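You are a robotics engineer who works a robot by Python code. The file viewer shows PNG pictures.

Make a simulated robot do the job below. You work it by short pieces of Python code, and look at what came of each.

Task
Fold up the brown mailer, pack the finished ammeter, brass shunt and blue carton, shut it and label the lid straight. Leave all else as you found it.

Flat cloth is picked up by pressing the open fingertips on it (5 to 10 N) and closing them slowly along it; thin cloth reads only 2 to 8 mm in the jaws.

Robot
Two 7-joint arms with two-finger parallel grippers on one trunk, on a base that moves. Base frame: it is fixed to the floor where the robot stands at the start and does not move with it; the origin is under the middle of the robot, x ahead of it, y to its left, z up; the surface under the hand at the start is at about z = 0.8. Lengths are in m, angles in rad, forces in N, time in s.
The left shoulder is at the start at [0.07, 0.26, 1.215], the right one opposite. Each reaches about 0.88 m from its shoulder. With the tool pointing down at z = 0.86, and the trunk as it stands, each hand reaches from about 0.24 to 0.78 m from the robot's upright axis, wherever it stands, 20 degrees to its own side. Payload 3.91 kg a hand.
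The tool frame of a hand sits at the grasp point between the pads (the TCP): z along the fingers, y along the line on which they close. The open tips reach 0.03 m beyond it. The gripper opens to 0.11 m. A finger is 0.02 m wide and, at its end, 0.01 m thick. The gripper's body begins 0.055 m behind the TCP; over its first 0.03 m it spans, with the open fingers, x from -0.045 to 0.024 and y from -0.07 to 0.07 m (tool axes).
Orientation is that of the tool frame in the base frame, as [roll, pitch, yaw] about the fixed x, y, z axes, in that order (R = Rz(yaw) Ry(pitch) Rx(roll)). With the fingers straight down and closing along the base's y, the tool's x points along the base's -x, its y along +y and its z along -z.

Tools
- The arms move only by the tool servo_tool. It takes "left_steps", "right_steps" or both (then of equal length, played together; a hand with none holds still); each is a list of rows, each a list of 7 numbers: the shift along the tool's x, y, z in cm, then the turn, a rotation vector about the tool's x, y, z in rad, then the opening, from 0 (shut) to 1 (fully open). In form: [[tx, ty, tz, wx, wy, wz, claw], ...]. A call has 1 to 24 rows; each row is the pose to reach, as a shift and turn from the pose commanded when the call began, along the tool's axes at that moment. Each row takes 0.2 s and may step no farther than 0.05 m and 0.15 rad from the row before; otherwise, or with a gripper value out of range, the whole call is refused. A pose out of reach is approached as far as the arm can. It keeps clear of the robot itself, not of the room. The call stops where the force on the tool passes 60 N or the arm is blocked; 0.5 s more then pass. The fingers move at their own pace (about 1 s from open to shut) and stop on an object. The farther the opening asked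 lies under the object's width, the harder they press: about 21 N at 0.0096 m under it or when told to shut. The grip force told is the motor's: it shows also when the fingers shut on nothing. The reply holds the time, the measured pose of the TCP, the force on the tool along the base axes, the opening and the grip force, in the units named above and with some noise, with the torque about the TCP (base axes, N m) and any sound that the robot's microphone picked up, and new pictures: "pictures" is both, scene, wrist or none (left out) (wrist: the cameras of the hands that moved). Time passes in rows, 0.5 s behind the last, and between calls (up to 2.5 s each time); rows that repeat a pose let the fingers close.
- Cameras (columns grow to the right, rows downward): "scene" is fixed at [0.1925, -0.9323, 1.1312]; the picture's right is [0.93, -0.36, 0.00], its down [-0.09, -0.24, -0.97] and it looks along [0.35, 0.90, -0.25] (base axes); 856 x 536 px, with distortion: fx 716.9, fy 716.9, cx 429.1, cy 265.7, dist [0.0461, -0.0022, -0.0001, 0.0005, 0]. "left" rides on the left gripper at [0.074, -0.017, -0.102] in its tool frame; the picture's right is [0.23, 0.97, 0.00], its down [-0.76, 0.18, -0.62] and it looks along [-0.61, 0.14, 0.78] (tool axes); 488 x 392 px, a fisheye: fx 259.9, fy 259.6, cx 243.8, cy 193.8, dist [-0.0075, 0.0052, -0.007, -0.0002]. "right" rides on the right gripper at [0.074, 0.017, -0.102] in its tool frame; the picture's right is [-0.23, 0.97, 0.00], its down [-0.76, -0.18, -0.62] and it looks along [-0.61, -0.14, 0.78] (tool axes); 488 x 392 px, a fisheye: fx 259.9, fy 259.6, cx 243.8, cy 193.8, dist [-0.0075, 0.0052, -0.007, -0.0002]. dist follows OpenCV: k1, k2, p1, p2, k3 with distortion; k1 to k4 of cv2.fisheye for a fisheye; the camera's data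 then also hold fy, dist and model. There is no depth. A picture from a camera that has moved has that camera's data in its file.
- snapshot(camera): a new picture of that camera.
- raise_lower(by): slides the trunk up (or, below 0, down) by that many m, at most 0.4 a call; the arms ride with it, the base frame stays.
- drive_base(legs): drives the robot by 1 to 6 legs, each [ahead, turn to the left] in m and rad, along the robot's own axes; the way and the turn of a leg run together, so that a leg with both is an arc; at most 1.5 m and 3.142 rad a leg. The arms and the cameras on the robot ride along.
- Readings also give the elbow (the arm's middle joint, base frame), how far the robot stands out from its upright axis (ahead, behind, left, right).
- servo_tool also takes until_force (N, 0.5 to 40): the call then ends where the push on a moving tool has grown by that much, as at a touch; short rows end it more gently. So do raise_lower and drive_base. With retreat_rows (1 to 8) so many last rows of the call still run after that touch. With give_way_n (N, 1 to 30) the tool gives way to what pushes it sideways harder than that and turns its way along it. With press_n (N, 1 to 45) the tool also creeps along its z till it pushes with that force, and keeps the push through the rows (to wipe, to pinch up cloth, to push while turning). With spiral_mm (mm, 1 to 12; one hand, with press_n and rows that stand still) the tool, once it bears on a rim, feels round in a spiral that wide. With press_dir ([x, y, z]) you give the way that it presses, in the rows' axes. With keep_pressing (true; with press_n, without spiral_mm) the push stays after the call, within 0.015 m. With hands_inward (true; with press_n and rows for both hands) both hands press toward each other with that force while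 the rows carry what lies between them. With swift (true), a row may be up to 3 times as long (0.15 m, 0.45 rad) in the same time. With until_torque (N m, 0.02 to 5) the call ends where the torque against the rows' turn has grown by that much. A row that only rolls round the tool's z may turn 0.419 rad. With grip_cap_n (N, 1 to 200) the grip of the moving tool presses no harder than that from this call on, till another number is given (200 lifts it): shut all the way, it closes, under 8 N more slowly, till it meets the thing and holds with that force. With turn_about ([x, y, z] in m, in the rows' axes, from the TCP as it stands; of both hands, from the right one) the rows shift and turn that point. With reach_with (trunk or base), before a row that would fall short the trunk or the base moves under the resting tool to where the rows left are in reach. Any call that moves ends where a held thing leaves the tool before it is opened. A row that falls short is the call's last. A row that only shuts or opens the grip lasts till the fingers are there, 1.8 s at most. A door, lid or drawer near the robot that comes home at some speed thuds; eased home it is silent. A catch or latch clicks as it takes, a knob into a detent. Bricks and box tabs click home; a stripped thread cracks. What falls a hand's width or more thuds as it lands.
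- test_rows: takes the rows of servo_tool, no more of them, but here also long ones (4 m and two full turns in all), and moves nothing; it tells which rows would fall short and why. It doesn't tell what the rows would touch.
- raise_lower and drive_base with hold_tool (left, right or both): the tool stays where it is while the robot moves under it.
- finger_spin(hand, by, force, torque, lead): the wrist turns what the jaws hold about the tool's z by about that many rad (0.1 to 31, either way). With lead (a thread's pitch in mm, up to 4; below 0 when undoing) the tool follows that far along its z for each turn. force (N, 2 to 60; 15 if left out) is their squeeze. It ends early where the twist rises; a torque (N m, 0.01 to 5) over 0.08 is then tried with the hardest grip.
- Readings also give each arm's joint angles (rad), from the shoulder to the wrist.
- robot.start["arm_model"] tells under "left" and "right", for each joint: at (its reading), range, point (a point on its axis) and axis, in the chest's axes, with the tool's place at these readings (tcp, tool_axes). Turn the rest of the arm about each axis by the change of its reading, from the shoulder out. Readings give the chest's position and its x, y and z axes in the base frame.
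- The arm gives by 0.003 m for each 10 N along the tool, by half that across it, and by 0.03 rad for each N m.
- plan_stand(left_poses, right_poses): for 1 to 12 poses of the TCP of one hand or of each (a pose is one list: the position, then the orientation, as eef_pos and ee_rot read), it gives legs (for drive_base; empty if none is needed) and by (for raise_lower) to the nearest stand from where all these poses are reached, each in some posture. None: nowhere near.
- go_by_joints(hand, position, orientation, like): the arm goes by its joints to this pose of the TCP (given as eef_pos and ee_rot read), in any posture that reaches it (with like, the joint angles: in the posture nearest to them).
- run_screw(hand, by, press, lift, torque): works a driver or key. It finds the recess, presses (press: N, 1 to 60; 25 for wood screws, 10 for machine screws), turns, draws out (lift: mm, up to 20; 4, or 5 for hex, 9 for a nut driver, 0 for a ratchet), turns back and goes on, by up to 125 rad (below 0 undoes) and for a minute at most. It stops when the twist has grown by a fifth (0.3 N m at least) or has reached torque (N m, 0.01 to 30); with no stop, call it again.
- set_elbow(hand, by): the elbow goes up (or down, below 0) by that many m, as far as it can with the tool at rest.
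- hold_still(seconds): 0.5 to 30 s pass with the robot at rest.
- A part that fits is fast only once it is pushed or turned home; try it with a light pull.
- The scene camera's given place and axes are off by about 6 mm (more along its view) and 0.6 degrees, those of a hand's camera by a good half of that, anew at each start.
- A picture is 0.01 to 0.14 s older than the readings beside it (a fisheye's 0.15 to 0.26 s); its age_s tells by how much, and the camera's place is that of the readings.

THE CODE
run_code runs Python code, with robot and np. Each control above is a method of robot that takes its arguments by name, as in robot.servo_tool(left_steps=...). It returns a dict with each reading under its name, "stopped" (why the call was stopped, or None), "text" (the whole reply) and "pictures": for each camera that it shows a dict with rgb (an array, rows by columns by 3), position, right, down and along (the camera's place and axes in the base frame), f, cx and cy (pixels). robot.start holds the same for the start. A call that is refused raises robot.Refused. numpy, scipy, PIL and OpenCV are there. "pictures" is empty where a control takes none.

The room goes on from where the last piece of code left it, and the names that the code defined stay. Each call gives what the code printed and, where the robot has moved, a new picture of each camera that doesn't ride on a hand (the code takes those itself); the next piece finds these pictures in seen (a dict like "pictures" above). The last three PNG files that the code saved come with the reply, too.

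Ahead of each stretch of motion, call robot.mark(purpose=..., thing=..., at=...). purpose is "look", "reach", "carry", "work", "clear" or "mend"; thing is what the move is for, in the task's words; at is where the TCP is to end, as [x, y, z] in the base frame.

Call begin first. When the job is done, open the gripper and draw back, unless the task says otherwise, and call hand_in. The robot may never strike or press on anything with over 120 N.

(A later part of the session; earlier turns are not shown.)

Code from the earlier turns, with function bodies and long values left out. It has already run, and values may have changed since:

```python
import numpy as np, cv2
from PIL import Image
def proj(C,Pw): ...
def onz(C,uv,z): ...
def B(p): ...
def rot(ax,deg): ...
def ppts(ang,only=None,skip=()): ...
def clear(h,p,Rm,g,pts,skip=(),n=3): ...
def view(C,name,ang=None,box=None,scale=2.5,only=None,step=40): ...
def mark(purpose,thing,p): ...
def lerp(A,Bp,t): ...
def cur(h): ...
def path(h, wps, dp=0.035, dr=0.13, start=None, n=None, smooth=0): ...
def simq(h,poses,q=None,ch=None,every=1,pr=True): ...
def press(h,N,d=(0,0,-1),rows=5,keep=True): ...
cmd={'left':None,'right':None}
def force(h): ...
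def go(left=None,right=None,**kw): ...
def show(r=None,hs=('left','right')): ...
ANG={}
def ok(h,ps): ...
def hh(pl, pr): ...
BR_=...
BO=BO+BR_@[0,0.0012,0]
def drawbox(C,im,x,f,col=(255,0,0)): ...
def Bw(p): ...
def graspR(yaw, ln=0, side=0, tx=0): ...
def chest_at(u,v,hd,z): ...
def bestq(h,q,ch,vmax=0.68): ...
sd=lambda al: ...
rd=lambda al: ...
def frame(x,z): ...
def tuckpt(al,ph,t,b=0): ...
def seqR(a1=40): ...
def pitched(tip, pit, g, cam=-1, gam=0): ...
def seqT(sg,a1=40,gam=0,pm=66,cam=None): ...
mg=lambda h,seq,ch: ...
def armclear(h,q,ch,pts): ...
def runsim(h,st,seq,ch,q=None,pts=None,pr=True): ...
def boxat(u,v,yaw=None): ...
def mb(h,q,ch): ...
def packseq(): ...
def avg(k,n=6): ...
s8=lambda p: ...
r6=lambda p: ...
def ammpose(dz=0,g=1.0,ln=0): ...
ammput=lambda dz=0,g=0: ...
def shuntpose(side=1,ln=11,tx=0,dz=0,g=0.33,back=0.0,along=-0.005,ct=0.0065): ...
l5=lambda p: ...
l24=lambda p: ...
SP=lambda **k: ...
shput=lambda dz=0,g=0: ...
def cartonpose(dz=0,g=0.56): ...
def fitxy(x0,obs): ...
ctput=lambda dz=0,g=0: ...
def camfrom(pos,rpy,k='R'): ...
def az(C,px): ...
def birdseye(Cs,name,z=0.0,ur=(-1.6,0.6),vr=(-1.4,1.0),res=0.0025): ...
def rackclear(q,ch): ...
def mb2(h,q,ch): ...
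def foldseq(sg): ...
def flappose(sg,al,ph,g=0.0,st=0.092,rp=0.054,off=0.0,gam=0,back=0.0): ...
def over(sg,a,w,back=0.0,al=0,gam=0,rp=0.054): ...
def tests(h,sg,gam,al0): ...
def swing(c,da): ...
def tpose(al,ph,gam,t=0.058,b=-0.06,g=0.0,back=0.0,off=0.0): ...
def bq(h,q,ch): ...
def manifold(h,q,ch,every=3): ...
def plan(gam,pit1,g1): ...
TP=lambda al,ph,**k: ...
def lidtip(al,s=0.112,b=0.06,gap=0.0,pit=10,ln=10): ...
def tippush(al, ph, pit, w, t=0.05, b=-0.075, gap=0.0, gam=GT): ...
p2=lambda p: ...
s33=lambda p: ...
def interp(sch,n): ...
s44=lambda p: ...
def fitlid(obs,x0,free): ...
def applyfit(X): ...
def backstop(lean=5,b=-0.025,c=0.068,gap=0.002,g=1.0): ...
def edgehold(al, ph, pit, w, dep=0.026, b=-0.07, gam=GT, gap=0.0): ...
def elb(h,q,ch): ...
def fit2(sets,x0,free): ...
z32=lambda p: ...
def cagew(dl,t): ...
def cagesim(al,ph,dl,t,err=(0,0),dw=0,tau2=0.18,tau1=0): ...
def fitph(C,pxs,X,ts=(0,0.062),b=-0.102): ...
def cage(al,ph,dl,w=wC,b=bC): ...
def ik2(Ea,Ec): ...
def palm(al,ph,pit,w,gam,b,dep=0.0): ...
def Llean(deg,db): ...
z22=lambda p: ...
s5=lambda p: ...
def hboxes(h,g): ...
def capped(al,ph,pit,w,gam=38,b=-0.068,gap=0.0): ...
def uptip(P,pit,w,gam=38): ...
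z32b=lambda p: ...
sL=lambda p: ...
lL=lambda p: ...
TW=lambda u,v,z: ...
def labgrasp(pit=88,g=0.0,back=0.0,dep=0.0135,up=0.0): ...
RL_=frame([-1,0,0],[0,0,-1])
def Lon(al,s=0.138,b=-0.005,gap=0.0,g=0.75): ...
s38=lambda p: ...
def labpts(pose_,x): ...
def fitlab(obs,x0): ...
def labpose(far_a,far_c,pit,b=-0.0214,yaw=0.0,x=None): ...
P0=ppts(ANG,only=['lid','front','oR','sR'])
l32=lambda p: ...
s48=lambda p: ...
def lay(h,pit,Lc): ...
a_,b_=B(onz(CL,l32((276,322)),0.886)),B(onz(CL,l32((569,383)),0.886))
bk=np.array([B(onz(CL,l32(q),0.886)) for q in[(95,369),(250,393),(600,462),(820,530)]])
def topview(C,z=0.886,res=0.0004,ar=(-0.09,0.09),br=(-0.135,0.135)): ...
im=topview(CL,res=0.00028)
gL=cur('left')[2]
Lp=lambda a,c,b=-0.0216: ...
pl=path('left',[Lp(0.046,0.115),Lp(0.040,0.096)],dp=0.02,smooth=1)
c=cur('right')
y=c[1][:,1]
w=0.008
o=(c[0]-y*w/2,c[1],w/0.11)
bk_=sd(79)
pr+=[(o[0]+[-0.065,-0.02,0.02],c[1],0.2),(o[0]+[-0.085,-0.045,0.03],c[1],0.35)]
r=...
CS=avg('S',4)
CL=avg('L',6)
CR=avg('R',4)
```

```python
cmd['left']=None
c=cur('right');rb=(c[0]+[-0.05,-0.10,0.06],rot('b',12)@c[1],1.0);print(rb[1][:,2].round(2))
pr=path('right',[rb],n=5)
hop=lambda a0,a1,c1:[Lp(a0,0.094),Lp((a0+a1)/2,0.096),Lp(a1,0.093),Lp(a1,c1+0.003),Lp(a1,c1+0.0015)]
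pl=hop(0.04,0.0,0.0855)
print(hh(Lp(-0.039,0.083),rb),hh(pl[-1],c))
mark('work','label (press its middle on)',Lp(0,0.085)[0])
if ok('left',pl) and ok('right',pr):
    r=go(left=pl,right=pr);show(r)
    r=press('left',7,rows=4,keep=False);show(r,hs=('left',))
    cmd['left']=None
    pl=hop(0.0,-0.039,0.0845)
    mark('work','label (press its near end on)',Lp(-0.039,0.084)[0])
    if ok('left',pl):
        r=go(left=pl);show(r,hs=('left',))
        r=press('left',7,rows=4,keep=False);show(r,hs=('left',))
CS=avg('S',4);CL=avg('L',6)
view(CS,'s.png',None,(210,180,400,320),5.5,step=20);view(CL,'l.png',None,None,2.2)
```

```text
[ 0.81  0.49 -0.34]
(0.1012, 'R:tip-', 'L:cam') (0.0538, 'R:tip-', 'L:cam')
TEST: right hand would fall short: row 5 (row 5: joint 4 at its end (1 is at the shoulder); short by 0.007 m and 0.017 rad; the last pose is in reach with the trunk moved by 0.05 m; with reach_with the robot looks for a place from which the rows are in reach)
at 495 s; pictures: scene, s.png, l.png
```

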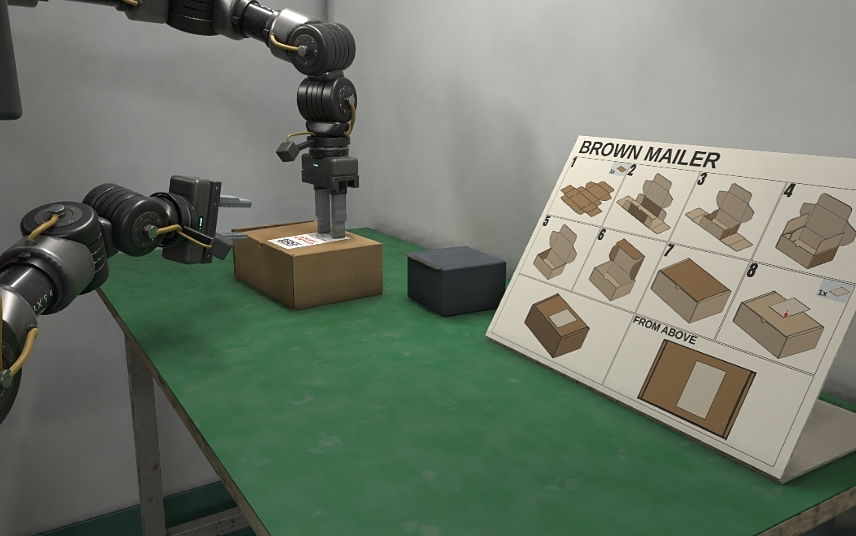

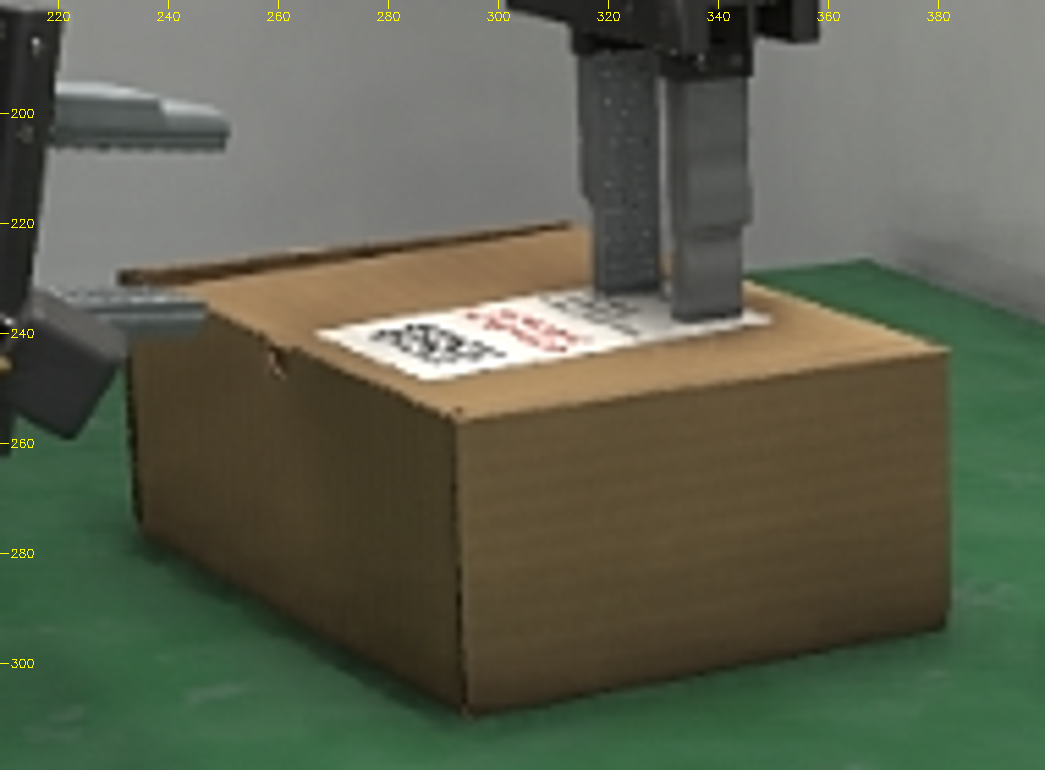

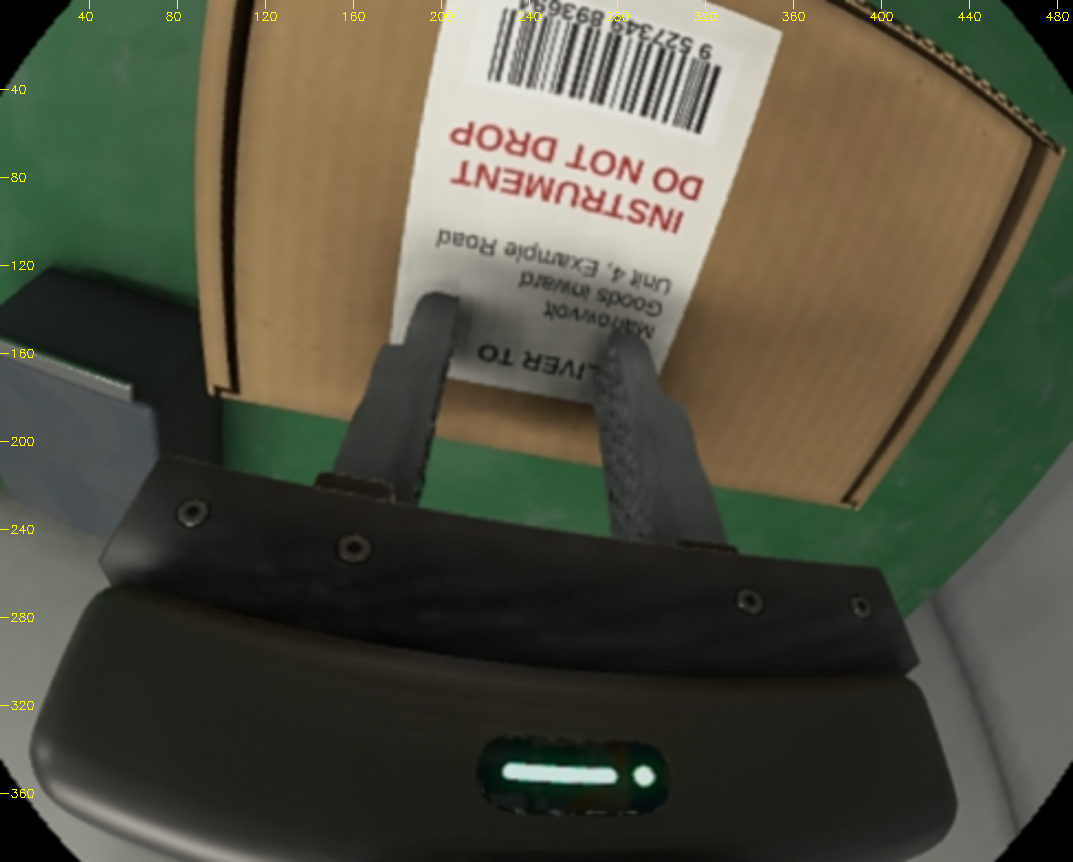

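```python
c=cur('right');rb=(c[0]+[-0.025,-0.09,0.02],c[1],1.0)
pr=path('right',[rb],n=5);simq('right',pr,every=9)
pl=hop(0.04,0.0,0.0855)
print(hh(Lp(-0.039,0.083),rb))
mark('work','label (press its middle on)',Lp(0,0.085)[0])
if ok('left',pl) and ok('right',pr):
    r=go(left=pl,right=pr);show(r)
    r=press('left',7,rows=4,keep=False);show(r,hs=('left',))
    cmd['left']=None
    pl=hop(0.0,-0.039,0.0845)
    mark('work','label (press its near end on)',Lp(-0.039,0.084)[0])
    if ok('left',pl):
        r=go(left=pl);show(r,hs=('left',))
        r=press('left',7,rows=4,keep=False);show(r,hs=('left',))
CS=avg('S',4);CL=avg('L',6)
view(CS,'s.png',None,(210,180,400,320),5.5,step=20);view(CL,'l.png',None,None,2.2)
```

```text
4 e0.000 [-0.2   0.32 -0.91  2.3   0.47 -0.5  -1.61] el [-0.03 -0.36  0.92]
(0.0895, 'R:tip-', 'L:cam')
  > stops so far: 2, the hardest at 108 N
l p [-0.0015 -0.0213  0.1153] z [-0.003 -0.007 -1.   ] x [-1.  0.  0.] F [ 0.7  0.1 -0.5] M [ 0.01  0.05 -0.01] w 0.0397 g 0.0 
   q [ 1.54  0.22 -1.9   1.45 -1.23  0.02  2.83] el [0.35 0.33 1.26]
r p [-0.1768 -0.172   0.1597] z [ 0.857  0.487 -0.169] x [ 0.48 -0.87 -0.09] F [-0.1 -0.3  0.2] M [ 0.01 -0.02 -0.01] w 0.1094 g 0.1 
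   q [-0.2   0.32 -0.91  2.3   0.46 -0.51 -1.61] el [-0.03 -0.36  0.91]
t 496.4 chest z 1.2782
  > stops so far: 2, the hardest at 108 N
l p [-0.0011 -0.0214  0.1148] z [ 0.001 -0.002 -1.   ] x [-1. -0. -0.] F [0.9 1.9 6.5] M [ 0.15 -0.1   0.02] w 0.0399 g 0.5 
   q [ 1.54  0.21 -1.9   1.45 -1.24  0.01  2.83] el [0.35 0.33 1.26]
t 497.4 chest z 1.2783
  > stops so far: 2, the hardest at 108 N
l p [-0.0399 -0.0208  0.1132] z [-0.008  0.    -1.   ] x [-1.    0.    0.01] F [-0.2  0.5  0.5] M [-0.02 -0.01 -0.01] w 0.0399 g 0.1 
   q [ 1.52  0.25 -1.87  1.62 -1.27 -0.05  2.96] el [0.35 0.35 1.25]
t 498.8 chest z 1.2782
  > stops so far: 2, the hardest at 108 N
l p [-0.0395 -0.0212  0.1132] z [-0.006 -0.    -1.   ] x [-1.   -0.    0.01] F [-1.4  1.5  6.1] M [-0.   -0.04  0.01] w 0.0399 g 0.0 
   q [ 1.52  0.25 -1.87  1.62 -1.27 -0.05  2.95] el [0.35 0.35 1.25]
t 499.8 chest z 1.2783
at 500 s; pictures: scene, s.png, l.png
```

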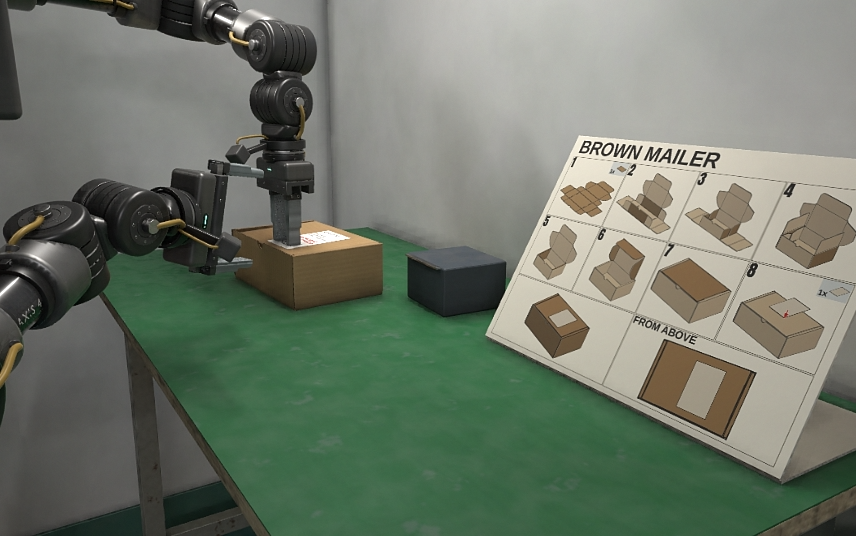

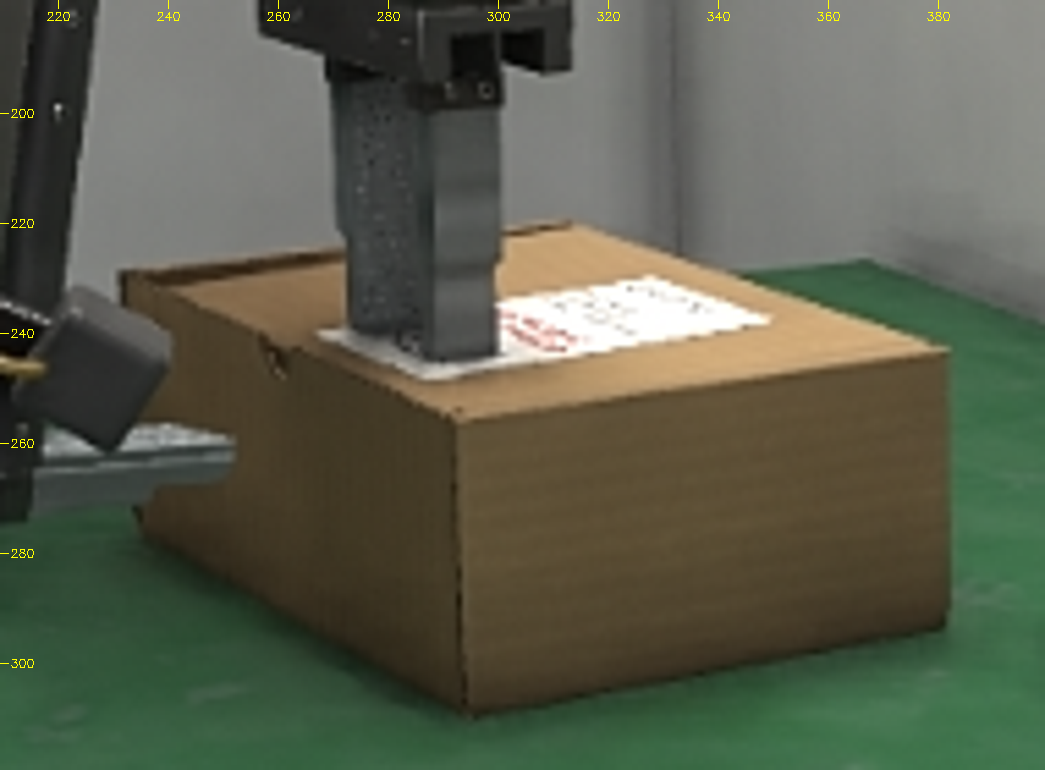

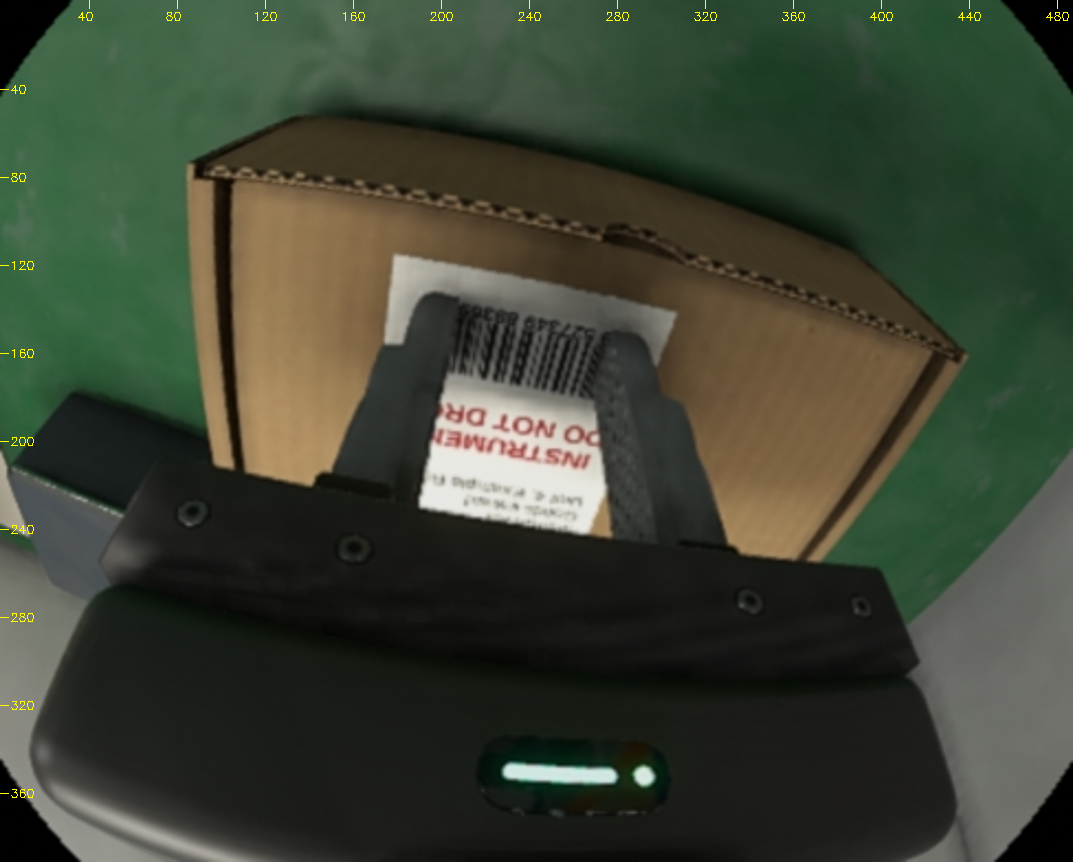

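```python
cmd['left']=None;c=cur('left')
best=None
for yw_ in(-15,15):
    end=(np.array([-0.04,0.03,0.26]),rot('c',yw_)@RL_,1.0)
    pl=path('left',[(c[0]+[0,0,0.02],c[1],c[2]),(c[0]+[0,0.01,0.07],lerp(c,end,0.5)[1],0.7),end],dp=0.03,smooth=1)
    q=simq('left',pl,pr=False)[-1];print(yw_,q.round(2))
    if best is None or q[6]<best[0]: best=(q[6],pl,end)
_,pl,end=best
mark('clear','label and mailer',end[0])
if ok('left',pl):
    r=go(left=pl+[pl[-1]]*2);show(r)
CS=avg('S',6);CL=avg('L',6);CR=avg('R',4)
view(CS,'s.png',None,(210,190,410,320),5.2,step=20);view(CL,'l.png',None,None,2.2)
T_=topview(CL,z=0.8845,res=0.00028);Image.fromarray(T_).save('t.png')
```

```text
-15 [ 1.85  0.4  -1.84  1.83 -1.35  0.21  2.74]
15 [ 1.76  0.41 -1.7   1.73 -1.45  0.18  2.98]
  > stops so far: 2, the hardest at 108 N
l p [-0.04    0.0299  0.2578] z [-0.001 -0.    -1.   ] x [-0.97  0.26  0.  ] F [ 0.4 -0.5  0.2] M [ 0.05 -0.01 -0.04] w 0.1095 g 0.0 
   q [ 1.92  0.37 -1.98  1.85 -1.22  0.24  2.78] el [0.31 0.39 1.39]
r p [-0.176  -0.1712  0.1598] z [ 0.857  0.486 -0.168] x [ 0.48 -0.87 -0.09] F [0.2 0.6 0.1] M [0.01 0.02 0.  ] w 0.1094 g 0.0 
   q [-0.2   0.31 -0.91  2.3   0.46 -0.5  -1.61] el [-0.03 -0.36  0.91]
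t 501.7 chest z 1.2793
at 502 s; pictures: scene, s.png, l.png, t.png
```

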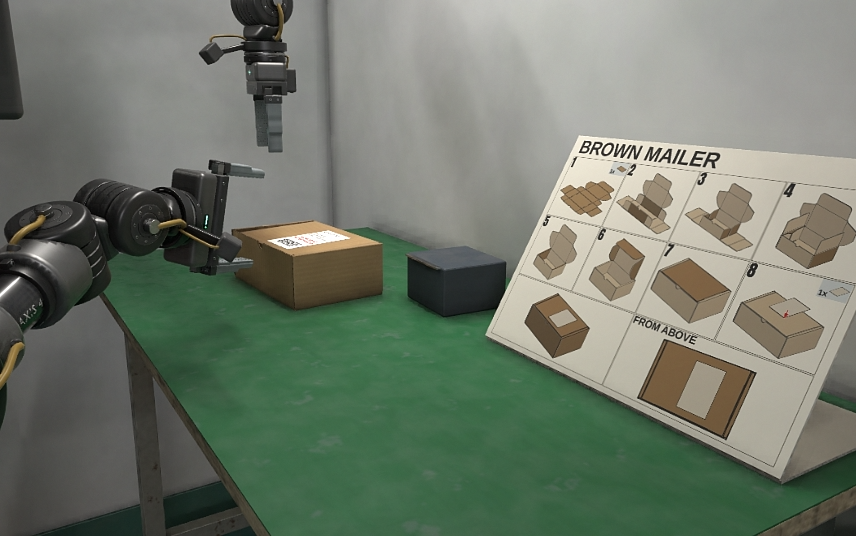

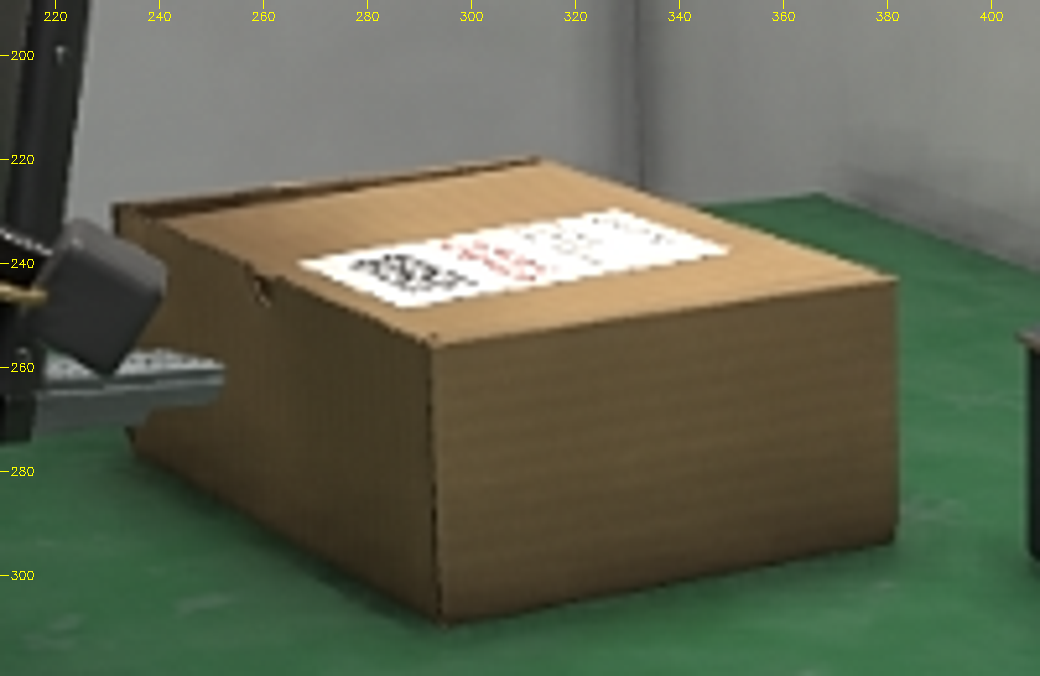

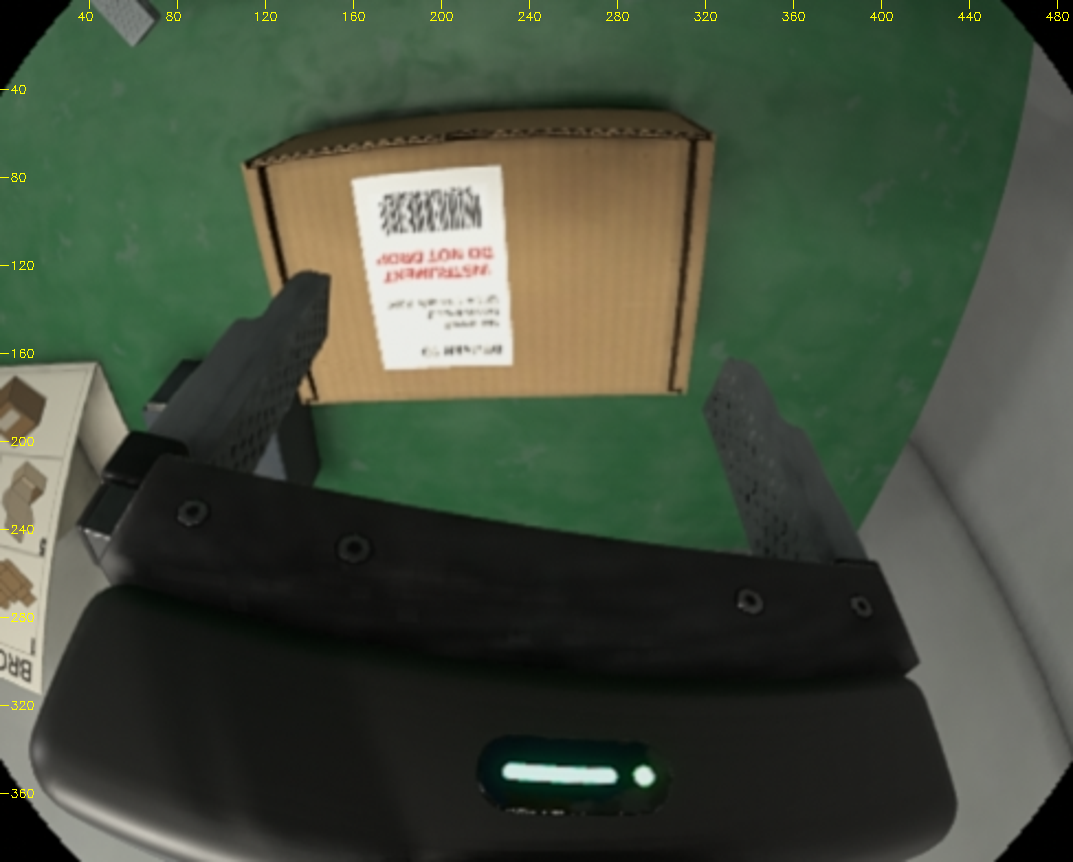

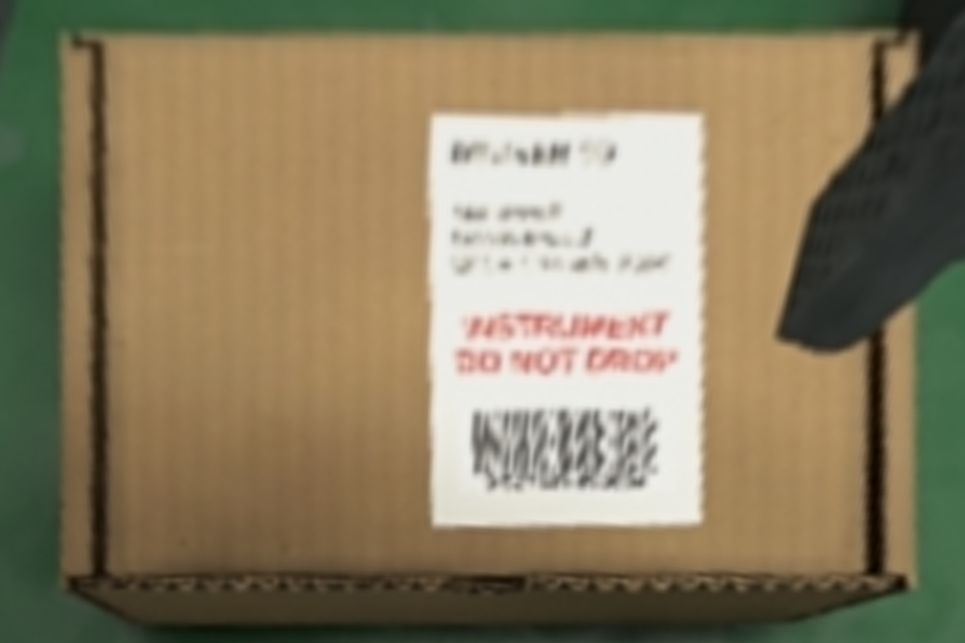

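```python
S0=robot.start['pictures']['scene']['rgb'];S1=CS['rgb']
Image.fromarray(np.vstack([S0,S1])).save('cmp.png')
g=lambda im,b:cv2.cvtColor(np.ascontiguousarray(im[b[1]:b[3],b[0]:b[2]]),cv2.COLOR_RGB2GRAY).astype(np.float32)
print('board',cv2.phaseCorrelate(g(S0,(540,140,850,470)),g(S1,(540,140,850,470))),'dispenser',cv2.phaseCorrelate(g(S0,(400,270,520,330)),g(S1,(400,270,520,330))))
P0=ppts(ANG);print(clear('left',*cur('left'),P0,n=1),clear('right',*cur('right'),P0,n=1))
lc=np.array([B(onz(CL,z22(q),0.8845)) for q in[(351,179),(500,165),(513,365),(384,369)]]);bc=np.array([B(onz(CL,z22(q),0.886)) for q in[(243,163),(715,133),(687,393),(304,405)]])
ax=lambda Q:np.degrees(np.arctan2(*((Q[2]+Q[3]-Q[0]-Q[1])[[1,0]])))
print('label centre vs box',(lc.mean(0)-bc.mean(0)).round(4),'skew',round(ax(lc)-ax(bc),2))
```

```text
board ((-0.0027832727798511314, 0.004007170465285981), 0.9916117009851667) dispenser ((-0.14612129109351457, 0.07061882301502109), 0.7726336669921875)
[(0.1427, 'tip+', 'lid')] [(0.0933, 'tip+', 'oR')]
label centre vs box [-0.0019 -0.0228 -0.0015] skew 0.11
at 502 s; pictures: cmp.png
```

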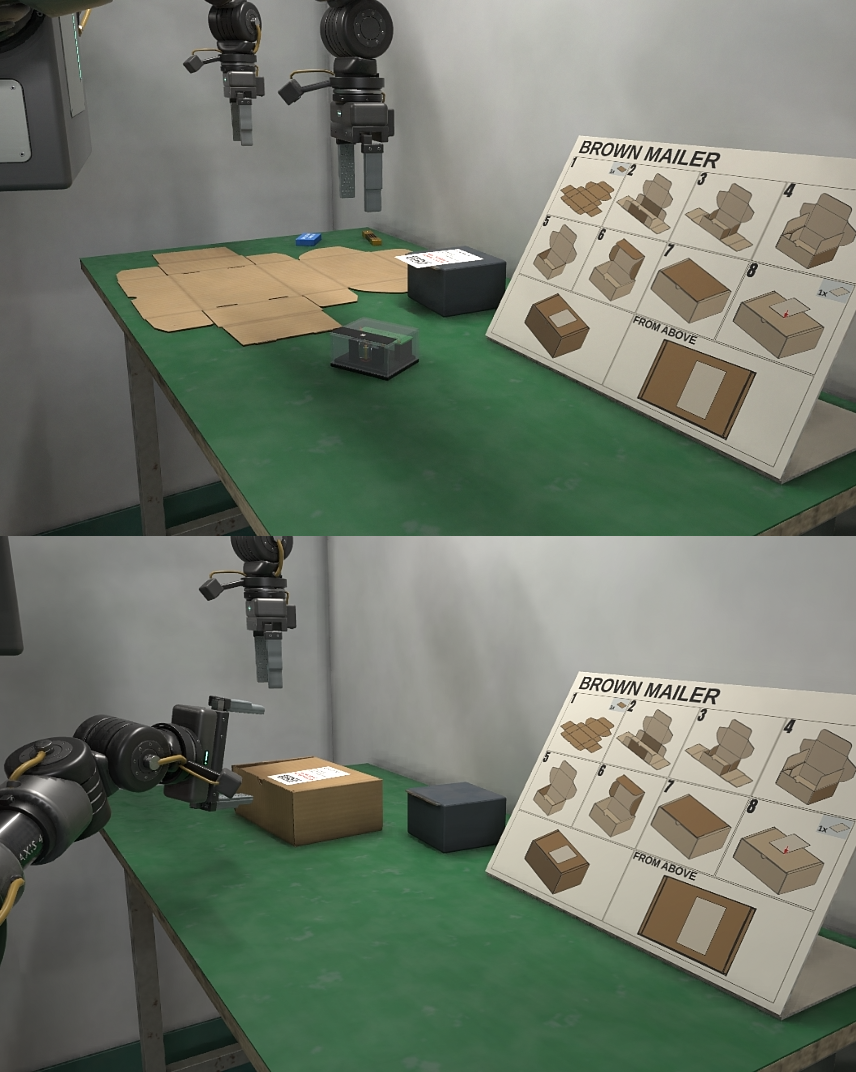

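Request:
hand_in()

```text
Handed in.
```

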